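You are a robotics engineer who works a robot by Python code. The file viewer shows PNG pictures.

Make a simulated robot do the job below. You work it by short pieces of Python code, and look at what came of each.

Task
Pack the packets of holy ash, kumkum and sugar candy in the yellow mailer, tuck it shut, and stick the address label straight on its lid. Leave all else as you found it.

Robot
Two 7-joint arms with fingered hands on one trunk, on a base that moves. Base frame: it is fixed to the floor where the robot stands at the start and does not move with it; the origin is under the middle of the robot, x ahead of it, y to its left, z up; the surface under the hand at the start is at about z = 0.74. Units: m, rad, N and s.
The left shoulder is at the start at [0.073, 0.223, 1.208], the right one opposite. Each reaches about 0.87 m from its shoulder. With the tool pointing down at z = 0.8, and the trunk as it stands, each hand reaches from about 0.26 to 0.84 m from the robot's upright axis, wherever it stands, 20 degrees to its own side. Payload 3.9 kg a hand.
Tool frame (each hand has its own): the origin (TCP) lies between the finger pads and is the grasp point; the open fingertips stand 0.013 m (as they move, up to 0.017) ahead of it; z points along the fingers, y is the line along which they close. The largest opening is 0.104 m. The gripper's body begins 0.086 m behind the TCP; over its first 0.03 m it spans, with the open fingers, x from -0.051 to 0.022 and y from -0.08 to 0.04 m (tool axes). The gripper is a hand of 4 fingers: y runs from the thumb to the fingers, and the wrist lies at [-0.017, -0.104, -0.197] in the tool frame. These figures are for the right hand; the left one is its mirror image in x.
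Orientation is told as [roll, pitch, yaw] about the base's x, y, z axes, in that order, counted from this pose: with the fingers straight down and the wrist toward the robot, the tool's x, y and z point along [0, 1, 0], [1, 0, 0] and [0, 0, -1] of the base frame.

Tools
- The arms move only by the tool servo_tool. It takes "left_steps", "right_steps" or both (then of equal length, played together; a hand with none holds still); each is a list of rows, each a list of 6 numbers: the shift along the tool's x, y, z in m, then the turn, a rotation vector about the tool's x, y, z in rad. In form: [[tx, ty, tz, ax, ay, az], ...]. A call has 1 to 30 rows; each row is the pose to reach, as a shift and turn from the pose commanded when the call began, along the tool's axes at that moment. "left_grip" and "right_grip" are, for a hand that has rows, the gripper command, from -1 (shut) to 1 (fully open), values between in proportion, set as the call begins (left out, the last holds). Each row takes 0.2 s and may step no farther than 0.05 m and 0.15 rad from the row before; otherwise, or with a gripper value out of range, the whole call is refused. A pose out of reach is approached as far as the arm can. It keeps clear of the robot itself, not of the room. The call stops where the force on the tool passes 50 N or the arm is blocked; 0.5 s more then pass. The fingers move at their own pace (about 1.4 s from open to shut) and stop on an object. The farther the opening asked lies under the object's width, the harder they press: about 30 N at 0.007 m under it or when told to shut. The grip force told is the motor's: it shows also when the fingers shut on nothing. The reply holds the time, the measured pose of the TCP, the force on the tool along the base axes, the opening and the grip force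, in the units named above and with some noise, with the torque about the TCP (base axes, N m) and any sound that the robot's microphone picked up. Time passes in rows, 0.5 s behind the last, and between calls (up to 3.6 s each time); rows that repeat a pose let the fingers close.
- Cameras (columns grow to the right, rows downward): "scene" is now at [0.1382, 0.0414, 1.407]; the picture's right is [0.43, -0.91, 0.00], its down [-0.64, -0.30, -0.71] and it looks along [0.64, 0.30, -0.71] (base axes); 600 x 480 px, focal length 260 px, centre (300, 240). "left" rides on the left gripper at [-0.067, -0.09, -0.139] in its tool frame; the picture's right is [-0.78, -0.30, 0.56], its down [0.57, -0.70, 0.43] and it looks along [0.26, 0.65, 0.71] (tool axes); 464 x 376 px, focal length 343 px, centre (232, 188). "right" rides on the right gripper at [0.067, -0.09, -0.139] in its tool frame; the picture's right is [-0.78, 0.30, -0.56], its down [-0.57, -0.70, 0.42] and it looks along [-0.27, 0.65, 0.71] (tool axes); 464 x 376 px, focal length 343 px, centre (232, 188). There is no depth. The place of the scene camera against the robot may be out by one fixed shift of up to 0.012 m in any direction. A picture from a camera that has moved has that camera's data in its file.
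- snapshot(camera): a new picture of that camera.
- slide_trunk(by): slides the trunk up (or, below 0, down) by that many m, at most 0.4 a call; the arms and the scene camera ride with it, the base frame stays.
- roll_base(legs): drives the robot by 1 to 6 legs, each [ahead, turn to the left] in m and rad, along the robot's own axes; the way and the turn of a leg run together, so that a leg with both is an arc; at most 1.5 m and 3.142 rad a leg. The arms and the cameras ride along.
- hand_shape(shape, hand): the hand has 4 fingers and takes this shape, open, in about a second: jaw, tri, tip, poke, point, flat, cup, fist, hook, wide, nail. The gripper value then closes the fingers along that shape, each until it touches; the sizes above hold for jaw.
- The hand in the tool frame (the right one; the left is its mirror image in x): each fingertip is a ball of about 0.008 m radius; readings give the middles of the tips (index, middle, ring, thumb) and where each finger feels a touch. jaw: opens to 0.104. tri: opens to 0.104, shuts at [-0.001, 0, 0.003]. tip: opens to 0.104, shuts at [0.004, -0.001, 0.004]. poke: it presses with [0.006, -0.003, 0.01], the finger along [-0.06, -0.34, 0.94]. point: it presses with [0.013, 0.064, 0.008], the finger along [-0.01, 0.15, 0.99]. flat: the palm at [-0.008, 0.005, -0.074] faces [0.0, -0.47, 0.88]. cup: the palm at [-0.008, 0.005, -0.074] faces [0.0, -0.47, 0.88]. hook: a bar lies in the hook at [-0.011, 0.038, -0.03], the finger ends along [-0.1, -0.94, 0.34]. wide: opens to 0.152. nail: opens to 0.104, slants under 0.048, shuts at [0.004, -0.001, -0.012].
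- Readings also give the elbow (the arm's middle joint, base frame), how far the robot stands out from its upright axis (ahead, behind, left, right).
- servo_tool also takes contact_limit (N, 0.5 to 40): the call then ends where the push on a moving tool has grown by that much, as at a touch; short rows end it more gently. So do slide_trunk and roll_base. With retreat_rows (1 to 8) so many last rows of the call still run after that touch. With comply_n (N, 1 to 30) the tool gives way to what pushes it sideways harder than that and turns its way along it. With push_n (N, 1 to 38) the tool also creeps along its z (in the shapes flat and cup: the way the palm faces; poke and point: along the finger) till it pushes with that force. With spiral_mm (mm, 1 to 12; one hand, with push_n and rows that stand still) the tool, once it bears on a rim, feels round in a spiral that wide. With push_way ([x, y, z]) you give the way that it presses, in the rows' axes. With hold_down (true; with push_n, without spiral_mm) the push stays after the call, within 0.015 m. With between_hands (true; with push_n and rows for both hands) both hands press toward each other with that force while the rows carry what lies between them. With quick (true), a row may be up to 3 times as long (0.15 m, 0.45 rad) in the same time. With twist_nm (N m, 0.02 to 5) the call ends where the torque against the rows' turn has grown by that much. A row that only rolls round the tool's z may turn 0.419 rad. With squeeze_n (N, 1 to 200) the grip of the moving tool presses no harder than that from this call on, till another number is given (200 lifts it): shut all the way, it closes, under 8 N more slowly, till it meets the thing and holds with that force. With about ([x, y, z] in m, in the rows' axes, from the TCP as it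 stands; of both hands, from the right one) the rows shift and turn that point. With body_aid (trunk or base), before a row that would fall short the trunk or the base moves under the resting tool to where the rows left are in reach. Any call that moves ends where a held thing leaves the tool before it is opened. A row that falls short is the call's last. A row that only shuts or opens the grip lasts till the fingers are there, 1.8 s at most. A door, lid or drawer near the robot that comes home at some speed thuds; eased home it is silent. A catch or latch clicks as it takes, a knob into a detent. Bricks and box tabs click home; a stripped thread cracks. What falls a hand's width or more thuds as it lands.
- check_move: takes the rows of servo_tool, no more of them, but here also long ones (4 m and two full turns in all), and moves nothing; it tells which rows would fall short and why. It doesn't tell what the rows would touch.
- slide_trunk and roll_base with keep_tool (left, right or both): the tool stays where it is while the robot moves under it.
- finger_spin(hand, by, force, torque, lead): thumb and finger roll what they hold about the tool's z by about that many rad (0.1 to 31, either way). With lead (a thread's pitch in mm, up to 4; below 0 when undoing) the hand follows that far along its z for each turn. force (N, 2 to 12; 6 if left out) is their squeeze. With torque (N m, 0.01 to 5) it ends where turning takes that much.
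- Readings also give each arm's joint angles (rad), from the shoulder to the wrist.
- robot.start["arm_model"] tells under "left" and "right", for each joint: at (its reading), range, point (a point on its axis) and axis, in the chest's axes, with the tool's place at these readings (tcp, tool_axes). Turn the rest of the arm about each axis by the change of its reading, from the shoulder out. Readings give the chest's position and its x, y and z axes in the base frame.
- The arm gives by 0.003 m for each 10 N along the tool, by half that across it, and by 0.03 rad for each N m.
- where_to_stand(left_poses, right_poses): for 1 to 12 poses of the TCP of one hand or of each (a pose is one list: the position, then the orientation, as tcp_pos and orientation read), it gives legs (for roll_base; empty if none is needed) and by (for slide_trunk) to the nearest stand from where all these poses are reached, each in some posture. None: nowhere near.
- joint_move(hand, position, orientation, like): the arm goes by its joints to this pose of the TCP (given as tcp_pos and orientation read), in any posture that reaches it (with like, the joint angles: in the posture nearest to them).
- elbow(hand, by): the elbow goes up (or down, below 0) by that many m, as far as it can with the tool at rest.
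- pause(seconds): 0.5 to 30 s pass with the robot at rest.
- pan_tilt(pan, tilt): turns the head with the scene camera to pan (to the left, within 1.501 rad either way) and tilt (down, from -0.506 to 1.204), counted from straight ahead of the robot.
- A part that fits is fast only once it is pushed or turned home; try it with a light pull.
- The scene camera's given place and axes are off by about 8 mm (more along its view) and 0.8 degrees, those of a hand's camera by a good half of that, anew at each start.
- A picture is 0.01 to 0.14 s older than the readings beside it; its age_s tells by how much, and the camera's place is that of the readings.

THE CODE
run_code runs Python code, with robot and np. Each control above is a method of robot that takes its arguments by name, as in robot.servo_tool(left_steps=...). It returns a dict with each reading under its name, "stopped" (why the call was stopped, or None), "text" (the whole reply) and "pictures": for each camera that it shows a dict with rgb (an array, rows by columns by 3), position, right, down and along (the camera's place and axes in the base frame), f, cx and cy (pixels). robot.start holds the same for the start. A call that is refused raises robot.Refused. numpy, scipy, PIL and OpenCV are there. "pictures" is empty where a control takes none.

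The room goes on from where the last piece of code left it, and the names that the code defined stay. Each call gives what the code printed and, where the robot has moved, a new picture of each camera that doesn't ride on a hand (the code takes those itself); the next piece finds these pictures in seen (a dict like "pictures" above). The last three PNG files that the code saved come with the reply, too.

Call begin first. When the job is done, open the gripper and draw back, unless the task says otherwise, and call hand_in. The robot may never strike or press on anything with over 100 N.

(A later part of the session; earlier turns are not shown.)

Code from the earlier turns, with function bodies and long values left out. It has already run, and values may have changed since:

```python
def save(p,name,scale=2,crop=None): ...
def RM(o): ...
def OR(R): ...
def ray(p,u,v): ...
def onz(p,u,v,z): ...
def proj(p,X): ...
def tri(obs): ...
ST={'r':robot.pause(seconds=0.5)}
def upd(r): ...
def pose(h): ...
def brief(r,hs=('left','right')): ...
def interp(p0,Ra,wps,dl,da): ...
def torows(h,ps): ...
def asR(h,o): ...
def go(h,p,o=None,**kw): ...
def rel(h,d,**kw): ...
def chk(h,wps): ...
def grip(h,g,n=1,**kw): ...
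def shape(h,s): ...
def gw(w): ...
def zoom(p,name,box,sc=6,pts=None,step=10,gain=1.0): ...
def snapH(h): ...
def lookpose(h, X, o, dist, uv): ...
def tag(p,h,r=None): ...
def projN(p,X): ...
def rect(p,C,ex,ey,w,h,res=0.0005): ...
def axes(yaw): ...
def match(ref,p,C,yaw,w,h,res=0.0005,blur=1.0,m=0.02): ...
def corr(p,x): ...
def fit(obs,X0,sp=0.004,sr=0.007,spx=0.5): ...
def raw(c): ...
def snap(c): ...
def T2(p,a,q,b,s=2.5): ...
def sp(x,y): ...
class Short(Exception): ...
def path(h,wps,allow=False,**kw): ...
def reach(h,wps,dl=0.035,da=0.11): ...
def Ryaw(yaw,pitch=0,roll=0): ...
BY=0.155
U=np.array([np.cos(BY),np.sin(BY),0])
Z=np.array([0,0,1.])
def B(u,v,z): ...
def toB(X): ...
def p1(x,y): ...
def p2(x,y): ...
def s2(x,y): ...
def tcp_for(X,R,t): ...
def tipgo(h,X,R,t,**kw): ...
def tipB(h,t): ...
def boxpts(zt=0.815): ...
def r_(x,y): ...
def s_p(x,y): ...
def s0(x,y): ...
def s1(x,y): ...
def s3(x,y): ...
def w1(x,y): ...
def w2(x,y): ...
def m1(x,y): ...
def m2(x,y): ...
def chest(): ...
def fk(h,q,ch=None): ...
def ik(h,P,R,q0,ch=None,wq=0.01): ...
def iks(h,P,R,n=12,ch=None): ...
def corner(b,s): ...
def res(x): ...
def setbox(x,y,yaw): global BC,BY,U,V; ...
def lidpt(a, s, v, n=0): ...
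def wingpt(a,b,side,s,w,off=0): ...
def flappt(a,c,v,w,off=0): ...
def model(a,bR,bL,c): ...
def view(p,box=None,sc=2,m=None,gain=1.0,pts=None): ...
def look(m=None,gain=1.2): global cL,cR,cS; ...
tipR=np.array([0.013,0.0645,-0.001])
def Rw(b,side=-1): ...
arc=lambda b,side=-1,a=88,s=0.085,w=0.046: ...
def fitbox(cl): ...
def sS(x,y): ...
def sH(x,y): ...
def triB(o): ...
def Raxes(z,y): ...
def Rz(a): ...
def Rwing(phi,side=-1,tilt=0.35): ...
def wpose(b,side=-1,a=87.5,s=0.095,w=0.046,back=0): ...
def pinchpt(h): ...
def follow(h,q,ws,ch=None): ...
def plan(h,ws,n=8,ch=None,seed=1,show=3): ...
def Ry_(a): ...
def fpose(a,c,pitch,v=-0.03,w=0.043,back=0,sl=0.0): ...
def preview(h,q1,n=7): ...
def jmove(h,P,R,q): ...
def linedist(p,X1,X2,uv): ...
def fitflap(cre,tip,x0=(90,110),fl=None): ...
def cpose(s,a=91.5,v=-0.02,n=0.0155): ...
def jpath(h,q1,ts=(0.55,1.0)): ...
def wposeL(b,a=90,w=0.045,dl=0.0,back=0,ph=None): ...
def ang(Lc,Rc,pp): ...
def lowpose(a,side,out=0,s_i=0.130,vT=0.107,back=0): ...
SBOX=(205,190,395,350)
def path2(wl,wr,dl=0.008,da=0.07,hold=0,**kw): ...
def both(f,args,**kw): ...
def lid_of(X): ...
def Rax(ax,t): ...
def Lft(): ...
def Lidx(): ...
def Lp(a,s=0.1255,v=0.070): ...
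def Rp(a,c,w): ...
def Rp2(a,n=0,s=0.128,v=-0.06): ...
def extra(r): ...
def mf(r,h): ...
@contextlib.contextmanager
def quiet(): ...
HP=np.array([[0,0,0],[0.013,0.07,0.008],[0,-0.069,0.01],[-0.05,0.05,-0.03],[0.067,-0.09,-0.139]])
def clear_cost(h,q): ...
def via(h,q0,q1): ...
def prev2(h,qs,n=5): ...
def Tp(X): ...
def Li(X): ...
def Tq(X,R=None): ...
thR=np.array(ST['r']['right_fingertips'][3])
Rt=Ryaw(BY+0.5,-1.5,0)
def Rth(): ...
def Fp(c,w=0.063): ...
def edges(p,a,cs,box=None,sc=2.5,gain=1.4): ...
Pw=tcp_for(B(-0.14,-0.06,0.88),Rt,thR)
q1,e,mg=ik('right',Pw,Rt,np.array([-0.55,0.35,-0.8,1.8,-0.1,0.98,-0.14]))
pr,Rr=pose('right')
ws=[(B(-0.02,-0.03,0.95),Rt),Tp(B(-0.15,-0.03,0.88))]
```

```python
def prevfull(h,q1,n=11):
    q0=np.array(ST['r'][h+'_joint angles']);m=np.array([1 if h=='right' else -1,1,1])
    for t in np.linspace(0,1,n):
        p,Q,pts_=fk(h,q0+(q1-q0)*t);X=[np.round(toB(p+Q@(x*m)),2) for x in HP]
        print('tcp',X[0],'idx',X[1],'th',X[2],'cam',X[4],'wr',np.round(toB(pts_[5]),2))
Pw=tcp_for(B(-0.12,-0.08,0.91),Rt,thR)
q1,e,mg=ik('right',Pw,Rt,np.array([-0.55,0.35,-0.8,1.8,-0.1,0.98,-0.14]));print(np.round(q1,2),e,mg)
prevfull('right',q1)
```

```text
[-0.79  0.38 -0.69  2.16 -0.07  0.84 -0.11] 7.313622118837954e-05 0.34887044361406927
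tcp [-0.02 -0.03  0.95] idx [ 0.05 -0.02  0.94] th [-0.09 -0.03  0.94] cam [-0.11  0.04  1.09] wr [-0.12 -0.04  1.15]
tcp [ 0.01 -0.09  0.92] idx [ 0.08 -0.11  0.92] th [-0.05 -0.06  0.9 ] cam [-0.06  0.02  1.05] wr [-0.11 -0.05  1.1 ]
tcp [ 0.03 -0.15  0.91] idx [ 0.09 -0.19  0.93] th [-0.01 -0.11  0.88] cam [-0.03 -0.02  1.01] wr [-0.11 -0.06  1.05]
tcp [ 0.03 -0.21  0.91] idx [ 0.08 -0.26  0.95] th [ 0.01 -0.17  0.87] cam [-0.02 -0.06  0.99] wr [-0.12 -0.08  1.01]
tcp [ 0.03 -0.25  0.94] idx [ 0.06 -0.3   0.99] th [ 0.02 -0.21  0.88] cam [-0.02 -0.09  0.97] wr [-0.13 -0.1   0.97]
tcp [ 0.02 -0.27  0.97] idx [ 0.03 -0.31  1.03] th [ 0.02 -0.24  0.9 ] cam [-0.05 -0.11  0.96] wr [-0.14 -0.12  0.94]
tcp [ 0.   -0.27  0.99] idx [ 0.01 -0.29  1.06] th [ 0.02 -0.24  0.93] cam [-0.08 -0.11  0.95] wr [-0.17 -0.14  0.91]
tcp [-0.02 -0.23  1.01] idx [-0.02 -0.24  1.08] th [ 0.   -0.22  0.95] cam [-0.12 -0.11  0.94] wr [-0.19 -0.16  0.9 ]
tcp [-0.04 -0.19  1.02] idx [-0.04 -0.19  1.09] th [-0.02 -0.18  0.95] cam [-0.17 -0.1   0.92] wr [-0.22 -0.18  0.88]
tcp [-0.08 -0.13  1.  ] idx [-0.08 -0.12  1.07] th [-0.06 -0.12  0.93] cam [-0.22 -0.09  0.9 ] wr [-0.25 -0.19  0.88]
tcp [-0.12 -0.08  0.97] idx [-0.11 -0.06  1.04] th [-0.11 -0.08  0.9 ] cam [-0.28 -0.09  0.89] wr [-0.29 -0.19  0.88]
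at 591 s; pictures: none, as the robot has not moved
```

```python
jmove('right',Pw,Rt,q1)
thR=np.array(ST['r']['right_fingertips'][3]);print(thR)
ws=[Tp(B(-0.14,-0.03,0.85)),Tp(B(-0.125,0.0,0.795)),Tp(B(-0.105,0.0,0.790))]
assert reach('right',ws+[Tp(B(-0.086,0,0.79)),Tp(B(-0.07,0,0.83)),Tp(B(-0.095,0,0.89))])
path('right',ws,dl=0.02,hold=1)
print(ST['r']['right_joint angles'],toB(flappt(20,85,0,0.064,0)))
look((20,88,88,85),1.3)
```

```text
Traceback (most recent call last):
  File "code132", line 1, in <module>
    jmove('right',Pw,Rt,q1)
    ~~~~~^^^^^^^^^^^^^^^^^^
  File "code64", line 7, in jmove
    r=upd(robot.joint_move(hand=h,position=list(map(float,P)),orientation=list(map(float,OR(R))),like=list(map(float,q))));brief(r,(h,));print(r[h+'_joint angles']);return r
          ~~~~~~~~~~~~~~~~^^^^^^^^^^^^^^^^^^^^^^^^^^^^^^^^^^^^^^^^^^^^^^^^^^^^^^^^^^^^^^^^^^^^^^^^^^^^^^^^^^^^^^^^^^^^^^^
Refused: it found no way there; nothing moved
at 591 s; pictures: scene
```

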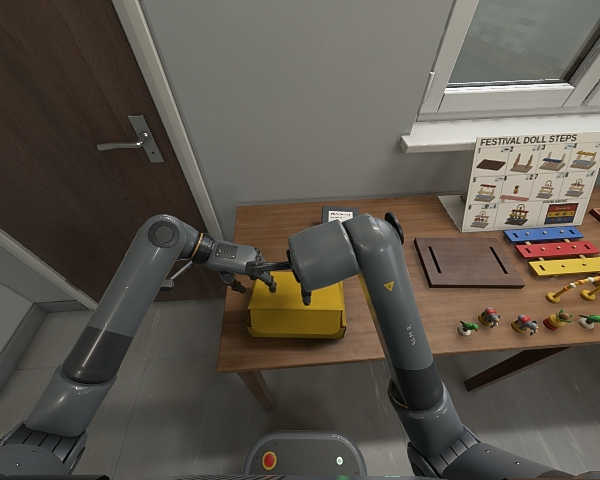

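```python
q0=np.array(ST['r']['right_joint angles'])
qh=q0+(q1-q0)*0.5;P_,R_,_=fk('right',qh);jmove('right',P_,R_,qh);print(np.round(qh,2))
prevfull('right',q1,6)
```

```text
right p [ 0.6084 -0.0631  0.9652] o [ 0.841 -1.013 -1.491] F [-0.6, 0.6, 1.7] w 0.1033 ff 0.0
  t 593.4 stopped None []
[-0.066, 0.56, -0.745, 2.258, 1.649, 1.758, -1.433]
[-0.33  0.18 -0.57  2.24  1.38  1.36 -1.42]
tcp [ 0.02 -0.27  0.96] idx [ 0.03 -0.31  1.03] th [ 0.02 -0.24  0.9 ] cam [-0.05 -0.11  0.96] wr [-0.14 -0.12  0.94]
tcp [ 0.   -0.26  1.  ] idx [ 0.   -0.29  1.07] th [ 0.02 -0.24  0.94] cam [-0.08 -0.11  0.96] wr [-0.16 -0.14  0.91]
tcp [-0.02 -0.23  1.03] idx [-0.03 -0.25  1.1 ] th [ 0.   -0.21  0.97] cam [-0.12 -0.1   0.95] wr [-0.19 -0.16  0.9 ]
tcp [-0.05 -0.19  1.03] idx [-0.06 -0.19  1.1 ] th [-0.03 -0.17  0.97] cam [-0.17 -0.1   0.93] wr [-0.22 -0.17  0.88]
tcp [-0.08 -0.13  1.01] idx [-0.09 -0.12  1.08] th [-0.06 -0.12  0.95] cam [-0.22 -0.09  0.91] wr [-0.25 -0.19  0.88]
tcp [-0.12 -0.08  0.97] idx [-0.11 -0.06  1.04] th [-0.11 -0.08  0.9 ] cam [-0.28 -0.09  0.89] wr [-0.29 -0.19  0.88]
at 593 s; pictures: scene
```

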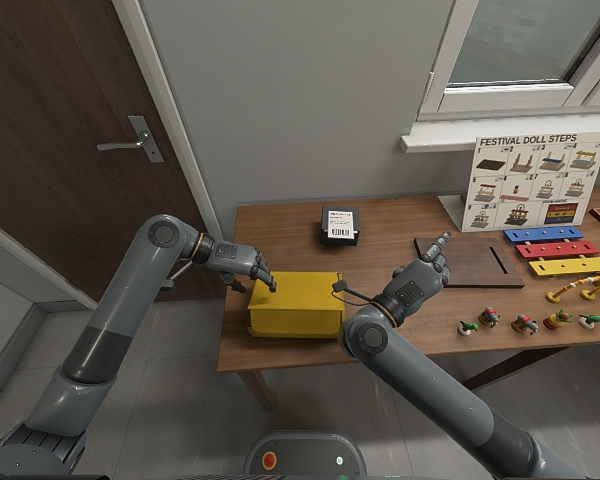

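```python
jmove('right',Pw,Rt,q1)
thR=np.array(ST['r']['right_fingertips'][3]);print(thR)
ws=[Tp(B(-0.14,-0.03,0.85)),Tp(B(-0.125,0.0,0.795)),Tp(B(-0.105,0.0,0.790))]
assert reach('right',ws+[Tp(B(-0.086,0,0.79)),Tp(B(-0.07,0,0.83)),Tp(B(-0.095,0,0.89))])
path('right',ws,dl=0.02,hold=1)
print(ST['r']['right_joint angles'],toB(flappt(20,85,0,0.064,0)))
look((20,88,88,85),1.3)
```

```text
right p [0.4625 0.1201 0.97  ] o [-0.027 -1.499  0.587] F [-0.2, 0.3, 0.6] w 0.1033 ff 0.1
  t 596.0 stopped None []
[-0.792, 0.391, -0.695, 2.169, -0.061, 0.84, -0.126]
[ 0.0001 -0.06    0.0009]
right every row is in reach
right p [0.4734 0.2032 0.8483] o [-0.025 -1.502  0.583] F [0.3, -0.6, -0.9] w 0.1033 ff 0.0
  t 598.5 stopped None ["right joints allow a turn about the tool's z of: [0.698, -5.061]"]
[-0.492, 0.225, -0.853, 1.637, 0.098, 1.049, -0.337] [-0.0893  0.      0.8058]
at 599 s; pictures: scene, s.png, l.png, r.png
```

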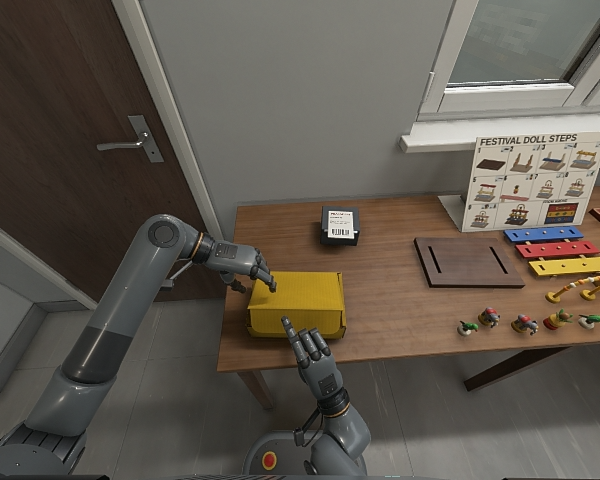

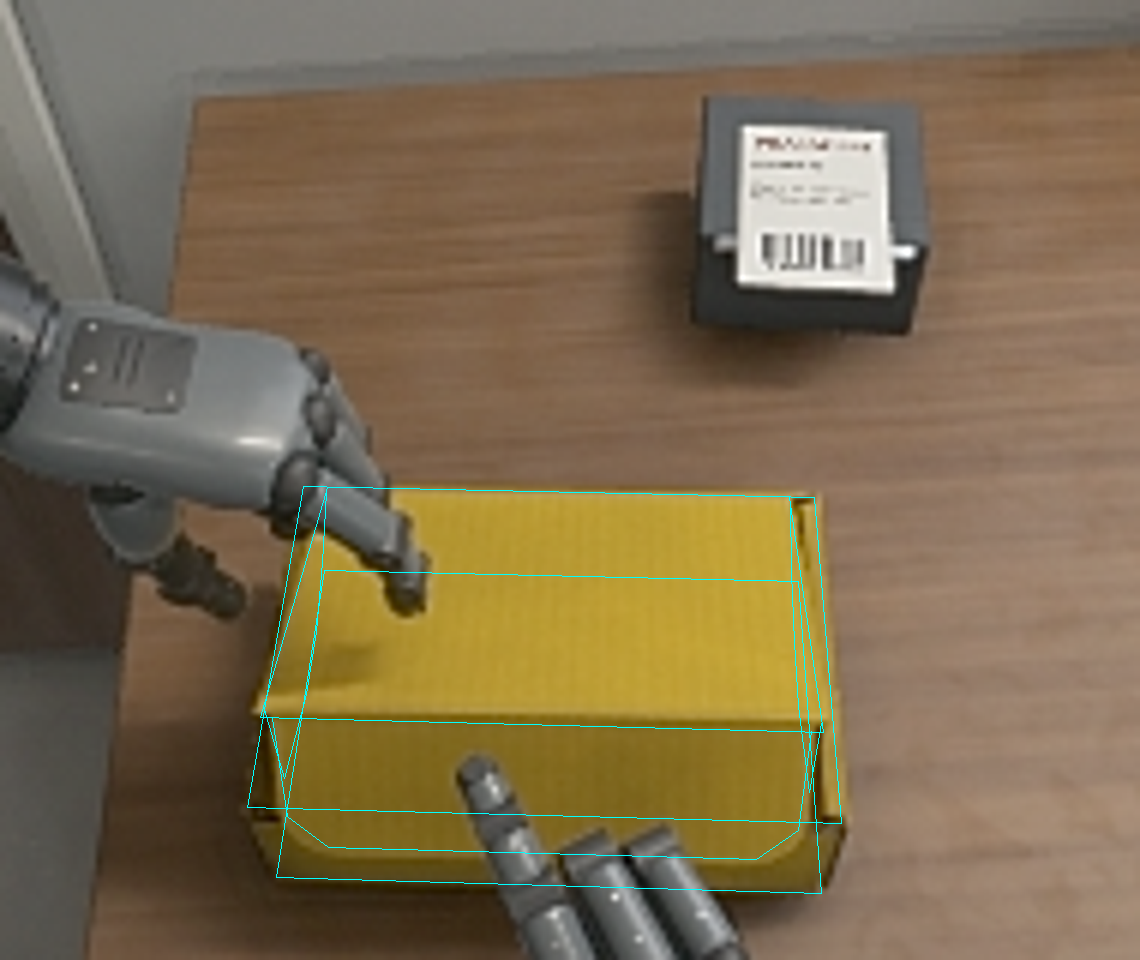

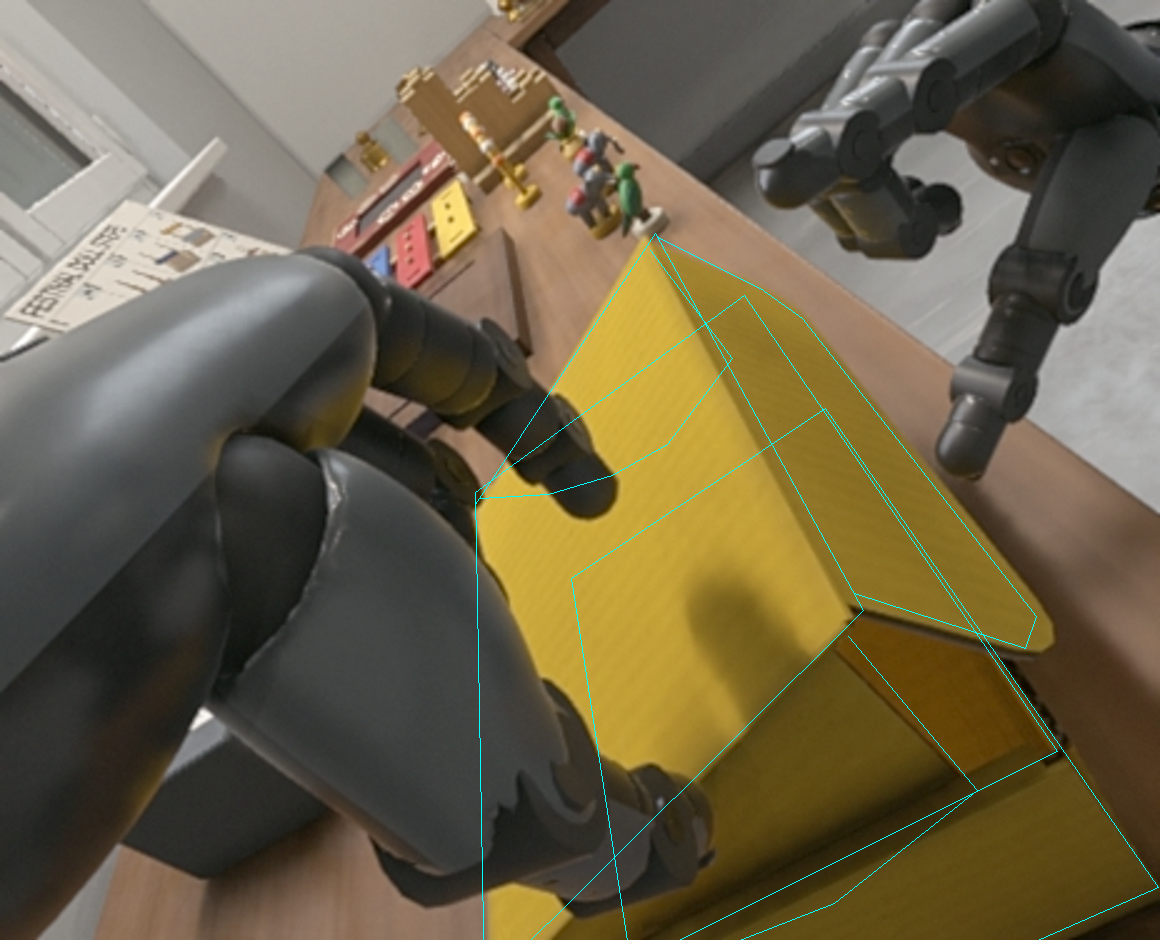

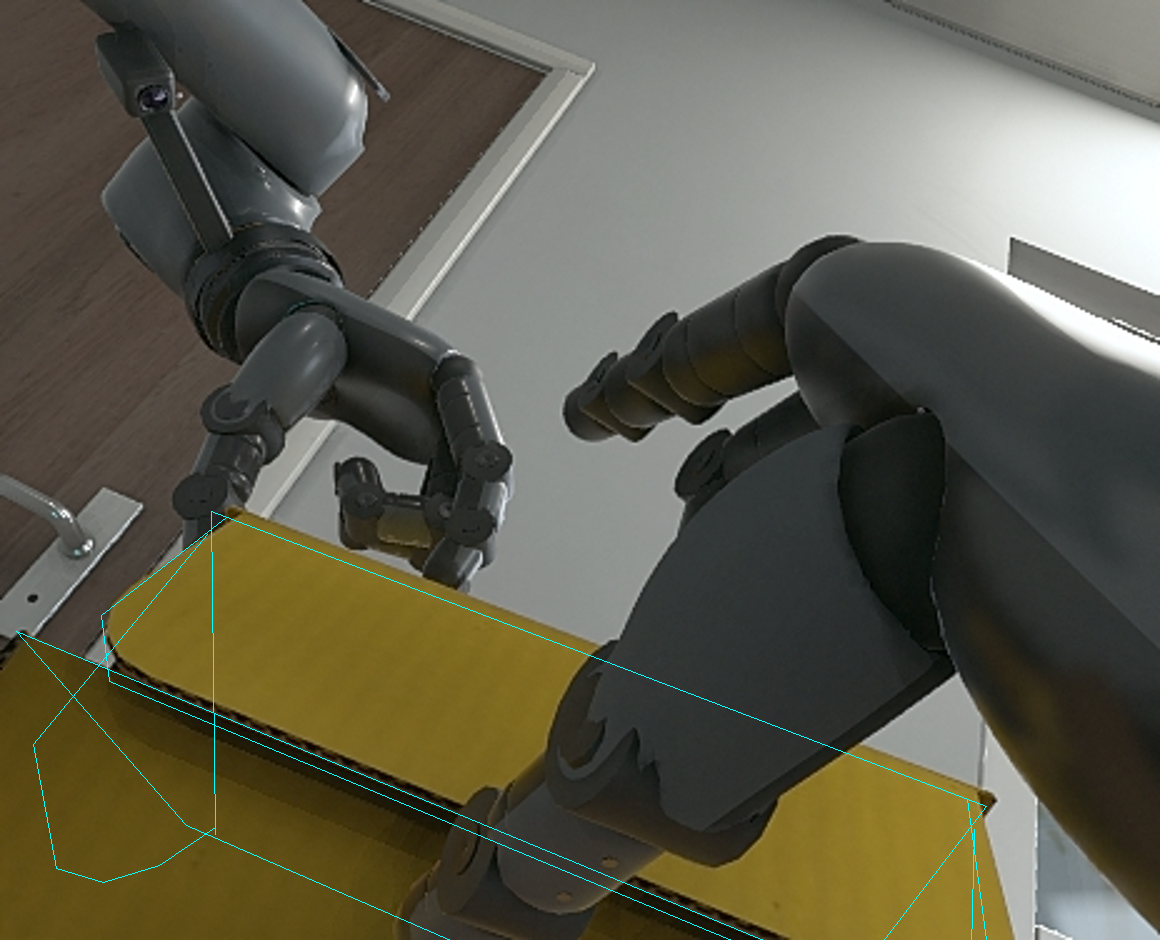

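```python
with quiet(): path('right',[Tp(B(-0.0875,0.0,0.791))],dl=0.005)
for u,z in ((-0.0875,0.803),(-0.087,0.814),(-0.082,0.821),(-0.074,0.8255)):
    with quiet(): r=path('right',[Tp(B(u,0.0,z))],dl=0.003,hold=1,contact_limit=4)
    print(toB(Rth()),r['right_contact_force'],r.get('right_touch'),r['right_fingertips'][3],r.get('left_touch'),r['stopped'])
    assert not r['stopped']
A0=33.5
def Fp(c,dz=0):
    th=np.array(ST['r']['right_fingertips'][3])
    X=flappt(A0,c,0,0.0635,0)+0.014*U-(0.0115-dz)*Z
    return (tcp_for(X,Rt,th),Rt)
for c in (85,75,65,55):
    with quiet(): r=path('right',[Fp(c+5 if c<85 else c),Fp(c)],dl=0.003,hold=3,allow=True)
    print(c,toB(Rth()),mf(r,'right'),mf(r,'left'),r.get('right_touch'),r['right_fingertips'][3],r['left_fingertips'][0],r['stopped'])
    if r['stopped']: break
look((33.5,88,88,55),1.3)
```

```text
[-0.0867 -0.0009  0.8023] [-0.1, -0.7, -0.1] [None, None, None, [-0.0034, -0.0566, 0.0054]] [-0.0005, -0.0598, 0.0013] None None
[-0.0852  0.0006  0.814 ] [0.6, -0.4, -0.9] None [-0.0005, -0.0598, 0.0013] None None
[-0.0819 -0.0007  0.823 ] [0.0, 0.5, -0.7] [None, None, None, [-0.0013, -0.0511, -0.0032]] [-0.0005, -0.0598, 0.0013] None None
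[-0.0748 -0.0009  0.8246] [-0.1, -0.1, -0.2] [None, None, None, [-0.0003, -0.0496, -0.0104]] [-0.0005, -0.0598, 0.0013] None None
85 [-0.071   0.0025  0.835 ] [-1.5, -0.74, -2.71] [1.94, 0.86, 2.81] [None, None, None, [0.001, -0.0514, -0.0142]] [0.0007, -0.0578, 0.0016] [-0.0088, 0.0372, 0.0038] None
75 [-0.0825  0.0001  0.8412] [-0.67, -0.07, -2.01] [1.19, 0.64, 2.25] [None, None, None, [0.0003, -0.0497, -0.0132]] [0.0017, -0.0576, 0.0008] [-0.0088, 0.0372, 0.0038] None
65 [-0.0849 -0.0005  0.8504] [-1.49, 0.57, -2.61] [1.67, -0.71, 2.64] [None, None, None, [0.001, -0.0498, -0.0139]] [0.0006, -0.0563, 0.0012] [-0.0088, 0.0372, 0.0038] None
55 [-0.0929 -0.0015  0.8583] [-1.16, -0.41, -1.8] [0.78, -0.57, 2.59] [None, None, None, [0.0004, -0.048, -0.0125]] [0.0005, -0.0569, 0.0007] [-0.0088, 0.0372, 0.0038] None
at 611 s; pictures: scene, s.png, l.png, r.png
```

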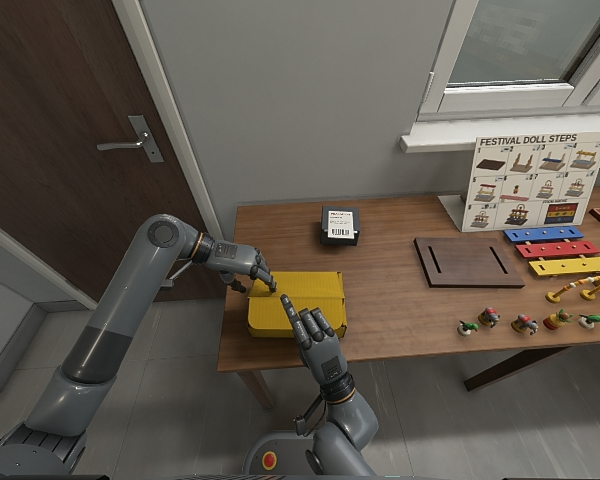

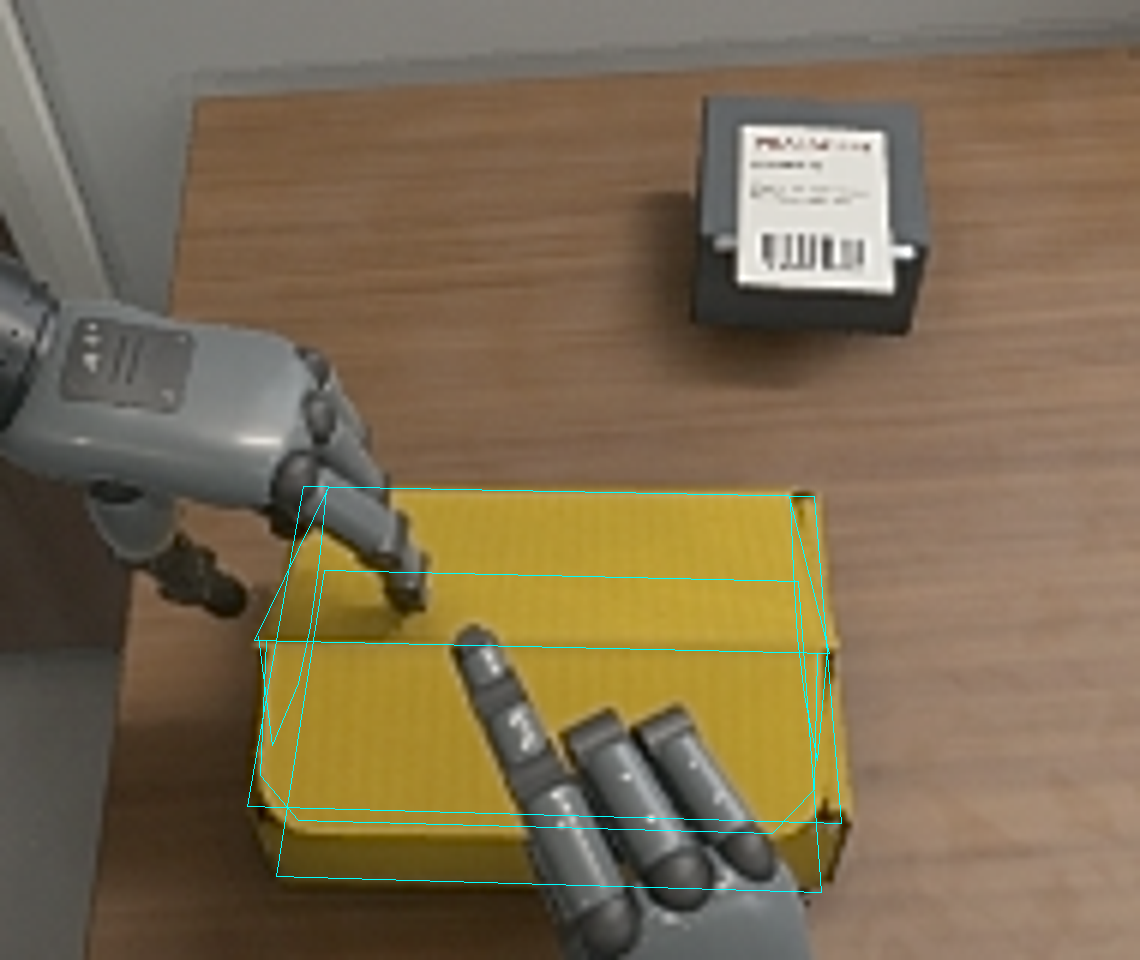

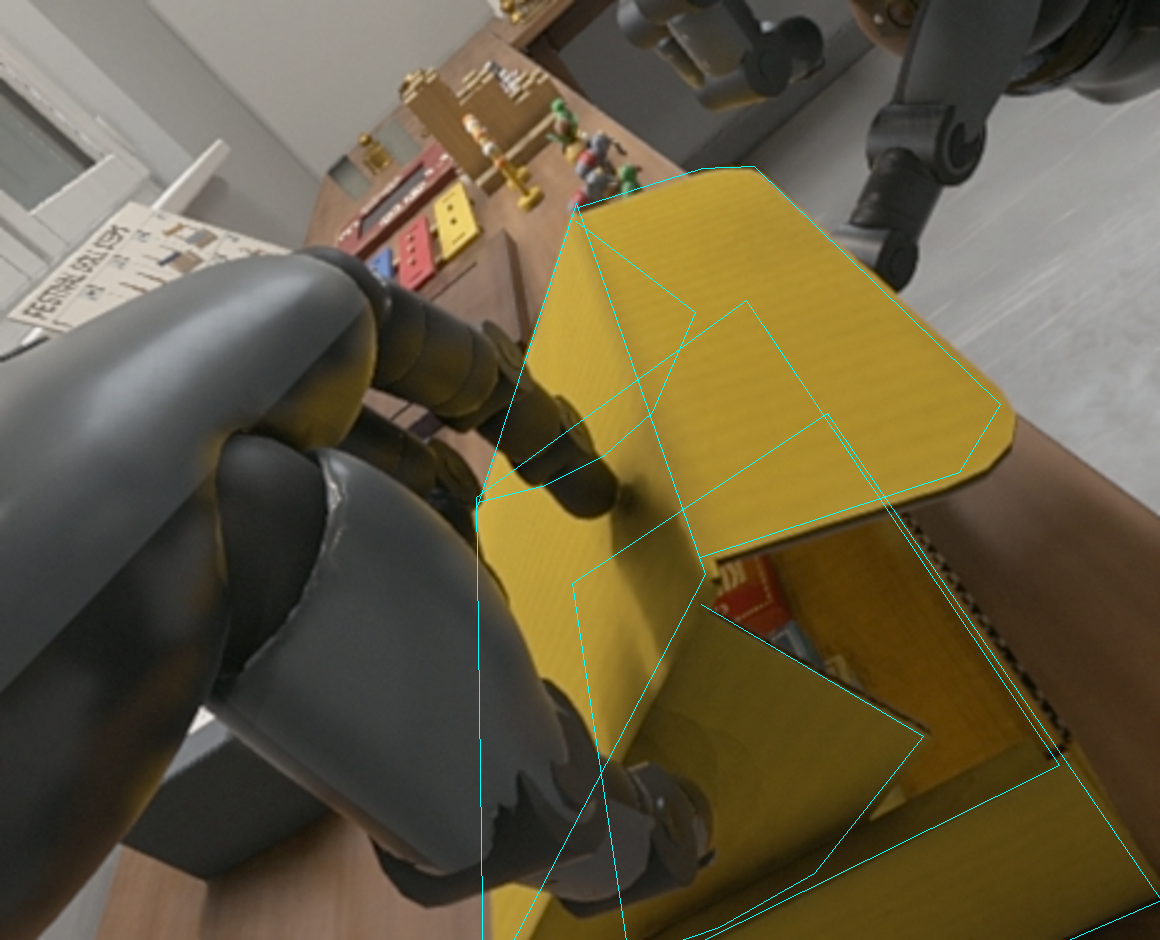

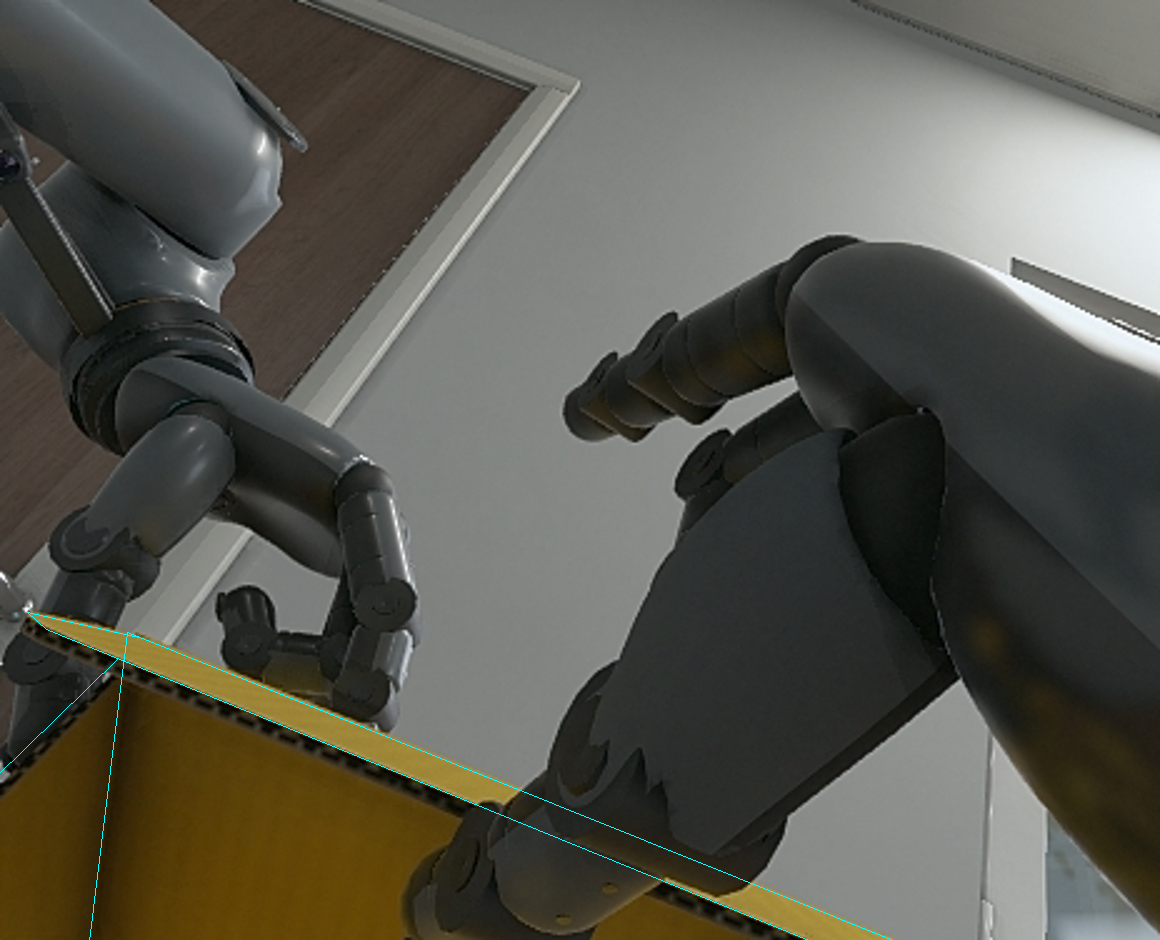

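```python
ws=[Tp(B(-0.092,0,0.835)),Tp(B(-0.092,0,0.81)),Tp(B(-0.095,0,0.79)),Tp(B(-0.12,0,0.79))]
path('right',ws[:3],dl=0.005,allow=True);path('right',ws[3:],dl=0.01,hold=3,allow=True)
cS,cL,cR=snap('scene'),snap('left'),snap('right')
edges(cL,21,(65,70,75,80,85)).save('l.png');edges(cR,21,(65,70,75,80,85)).save('r.png');edges(cS,21,(65,70,75,80,85),SBOX,6).save('s.png')
```

```text
right p [0.4842 0.2036 0.8519] o [ 0.023 -1.499  0.531] F [-0.7, -0.1, 0.2] w 0.1007 ff 0.0
  t 616.8 stopped None ["right joints allow a turn about the tool's z of: [0.698, -5.061]"]
right p [0.4586 0.2011 0.8487] o [ 0.027 -1.499  0.531] F [0.9, 0.7, 0.3] w 0.1007 ff 0.1
  t 618.0 stopped None ["right joints allow a turn about the tool's z of: [0.524, -5.061]"]
at 618 s; pictures: scene, l.png, r.png, s.png
```

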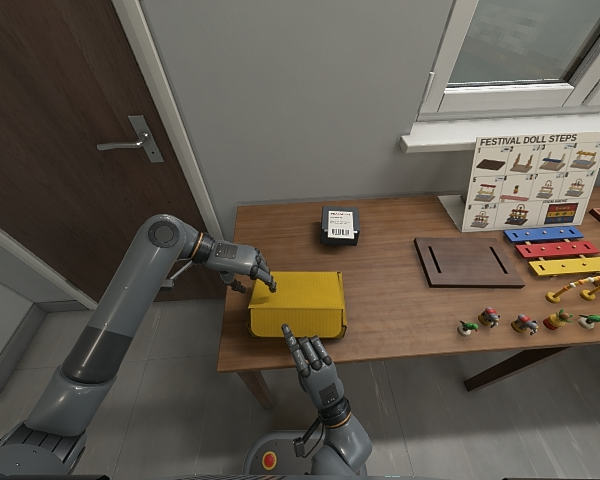

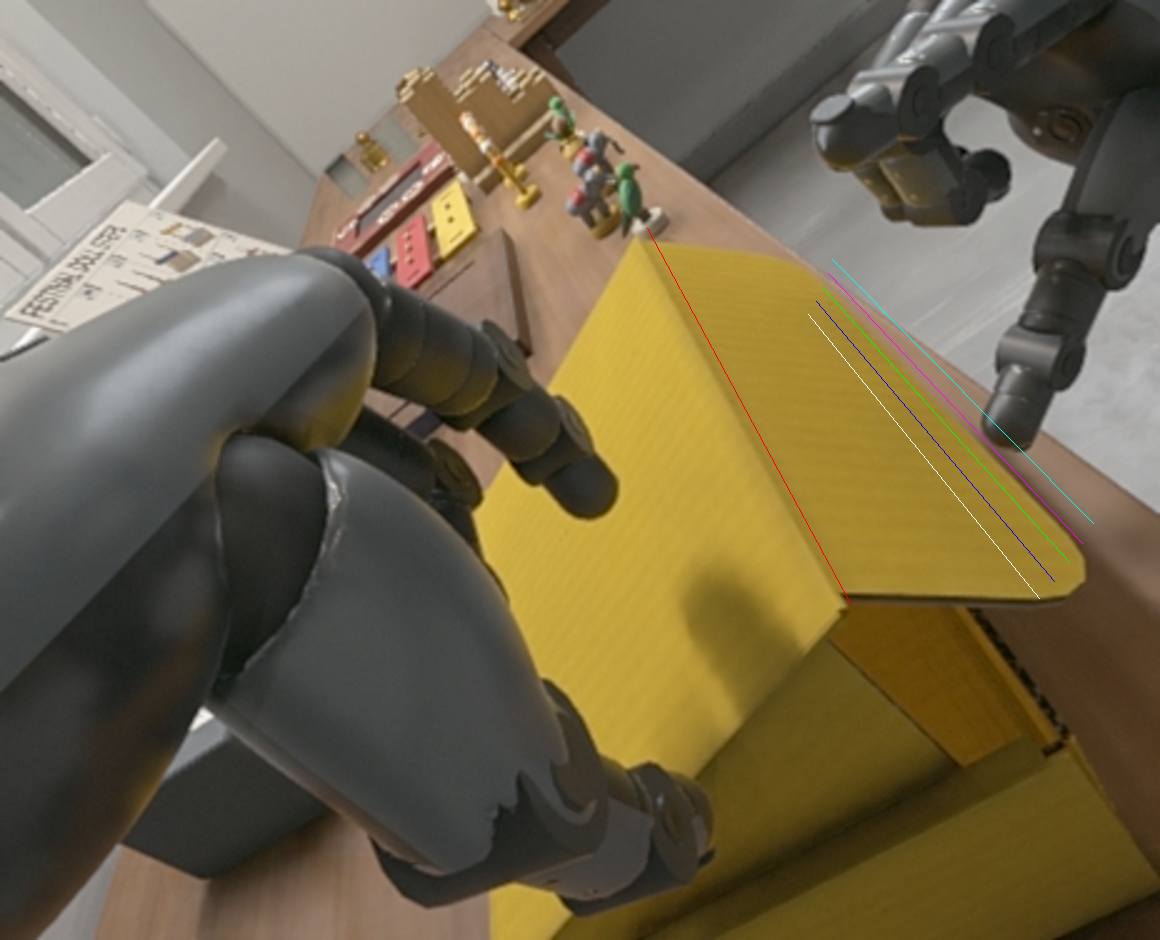

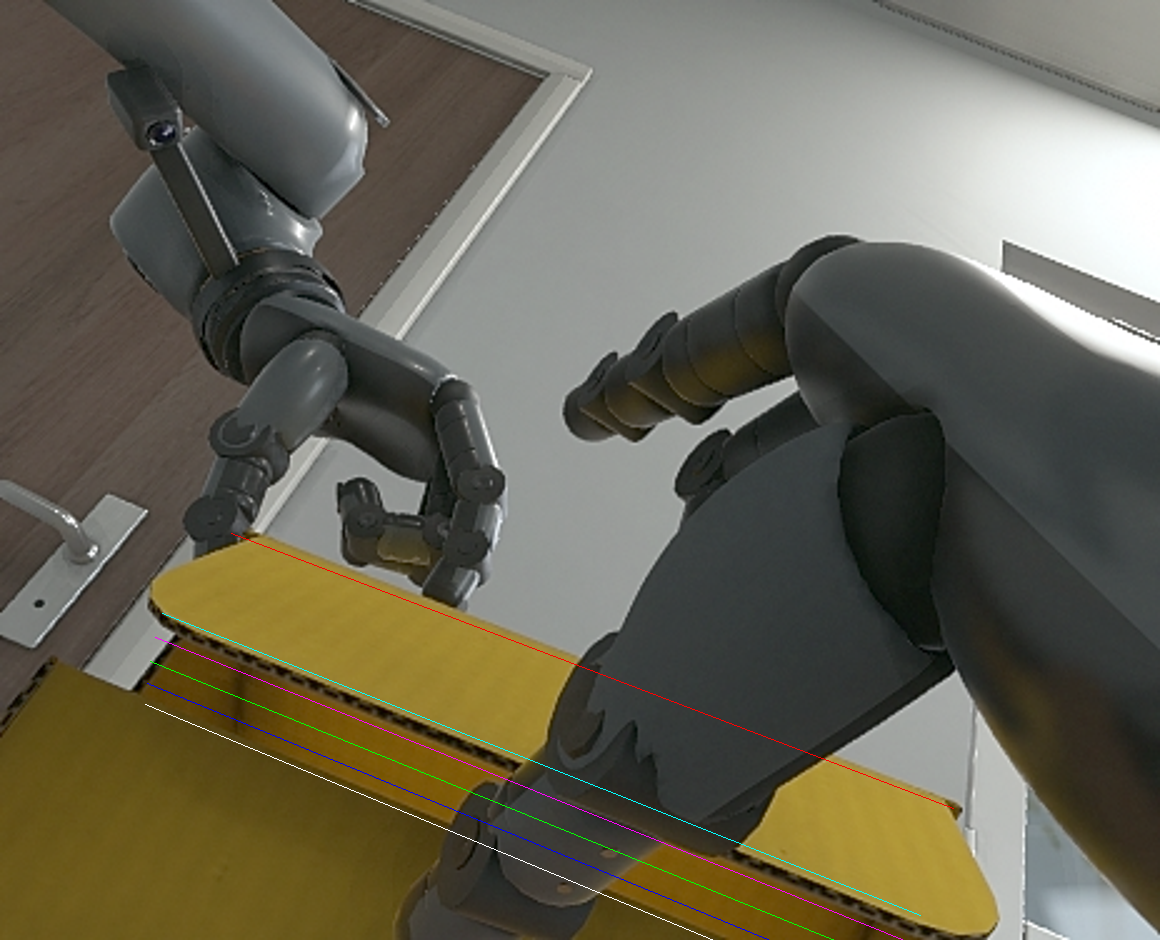

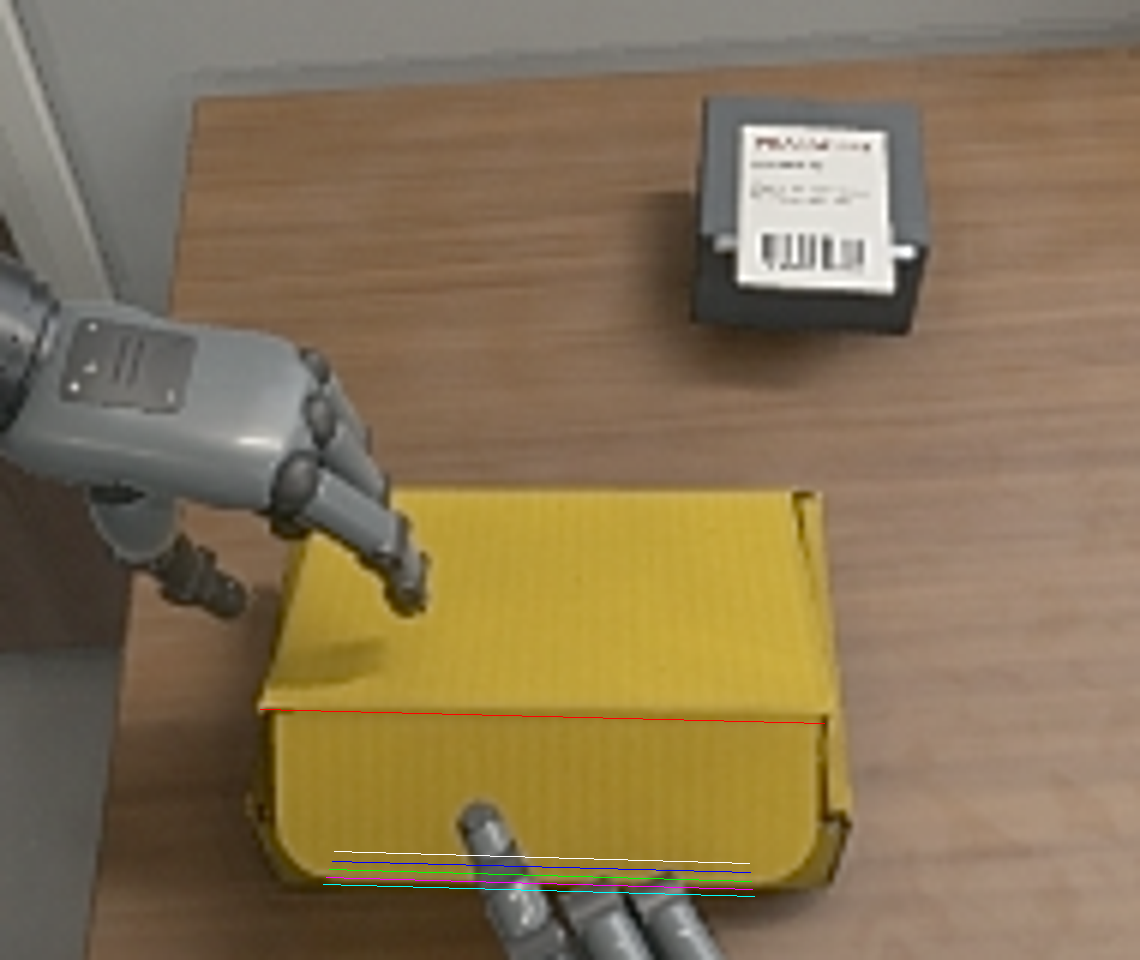

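```python
x=fitbox([(cS,(1,-1,1),sS(821,493)),(cS,(-1,-1,1),sS(849,820)),(cS,(-1,1,1),sS(251,809)),(cR,(-1,1,1),sH(50,660)),(cL,(-1,1,1),sH(1070,742))])
setbox(x[0],x[1],x[2])
wl=[Li(B(0.02,0.05,0.91)),Li(B(0.105,0.02,0.89)),Li(B(0.10,0.02,0.795))]
assert reach('left',wl); path('left',wl,dl=0.025)
for u in np.arange(0.0905,0.080,-0.001):
    with quiet(): r=path('left',[Li(B(u,0.02,0.795))],dl=0.003,hold=1)
    if r.get('left_touch'): break
print(u,toB(Lidx()),r.get('left_touch'),mf(r,'left'))
with quiet(): path('right',[Tp(B(-0.16,-0.01,0.80))],dl=0.02)
shape('right','point')
Rf=Ryaw(BY+0.6,-0.85,0);vv=0.018
ws=[(tcp_for(B(-0.14,0.0,0.89),Rf,tipR),Rf),Rp(21.5,40,0.042)]
print(reach('right',ws+[Rp(21.5,69,0.042),Rp(29,108,0.042),Rp(20.5,107,0.042)]),toB(flappt(21.5,40,vv,0.042,0.0095)))
```

```text
[0.5746 0.2054 0.0694] [-1.1  0.5 -0.6  0.4  0.1  0.6 -2.  -0.2 -1.6 -1.1]
left every row is in reach
left p [0.6811 0.2675 0.7856] o [-0.019 -0.282 -1.495] F [-1.1, -0.8, -0.9] w 0.0601 ff 0.1
  t 620.5 stopped None ["left joints allow a turn about the tool's z of: [2.094, -1.745]"]
0.08449999999999999 [0.0854 0.019  0.7951] [[-0.019, 0.0423, -0.0111], None, None, None] [1.1, -0.2, 1.1]
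right point [[0.013, 0.0653, -0.0022], [-0.0106, -0.008, -0.0514], [-0.0303, -0.0087, -0.0573], [0.0211, 0.0313, -0.025]] 0.0
right every row is in reach
True [-0.1037  0.018   0.863 ]
at 628 s; pictures: scene
```

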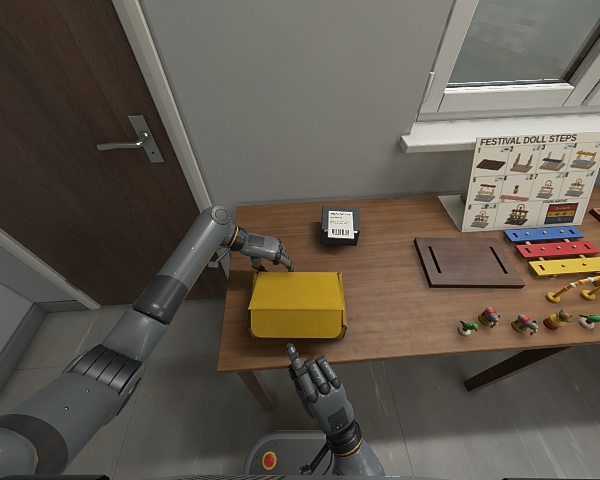

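```python
path('right',ws,dl=0.02)
seq=[(21.5,60),(21.5,69),(21.8,75),(22.5,80),(24,85),(26,90),(28,95),(29,101),(29,108)]
for a,c in seq:
    with quiet(): r=path('right',[Rp(a,c,0.042)],dl=0.003,hold=1,contact_limit=7)
    print(a,c,tipB('right',tipR),r['right_contact_force'],r['left_contact_force'],r.get('right_touch'),r['stopped'])
    if r['stopped']: break
look((29,88,88,108),1.3)
```

```text
right p [0.4441 0.1807 0.8149] o [ 0.003 -0.856  0.661] F [0.7, -0.5, 0.6] w 0.0 ff 0.1
  t 629.9 stopped None ["right joints allow a turn about the tool's z of: [0.175, -3.491]", 'left_touch: [[-0.0189, 0.0424, -0.012], -, -, -]']
21.5 60 [-0.0997  0.0182  0.8491] [-0.4, -0.4, 0.7] [0.4, 0.5, 0.5] None None
21.5 69 [-0.0954  0.0164  0.8419] [-1.2, -0.5, 0.4] [-0.6, -0.5, -0.1] None None
21.8 75 [-0.0936  0.019   0.8403] [0.4, 0.3, -0.1] [-0.1, 0.3, 0.4] None None
22.5 80 [-0.0914  0.0185  0.84  ] [0.0, 0.5, 0.7] [0.0, 0.4, 0.0] [[0.0104, 0.0631, 0.0057], None, None, None] None
24 85 [-0.0861  0.0165  0.8412] [-0.6, -0.3, 0.2] [-0.6, 0.1, 0.4] [[0.0087, 0.0678, 0.0055], None, None, None] None
26 90 [-0.0838  0.0189  0.8432] [1.0, -0.3, -0.6] [0.6, -0.3, -0.5] None None
28 95 [-0.0797  0.0175  0.8475] [-2.4, -0.6, -0.3] [1.5, 0.5, 0.2] [[0.0088, 0.0701, 0.0059], None, None, None] None
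29 101 [-0.0754  0.0174  0.8489] [-3.5, 1.4, 1.2] [2.7, 0.3, 0.5] [[0.0087, 0.0702, 0.005], None, None, None] None
29 108 [-0.0738  0.0194  0.8472] [-2.9, -0.1, 1.3] [3.1, -0.2, -0.7] [[0.0083, 0.0681, 0.0074], None, None, None] stopped in row 4 (right hand): the force on the tool changed by as much as was asked; the commanded pose now lies on the row's line, as far along as the tool got
at 640 s; pictures: scene, s.png, l.png, r.png
```

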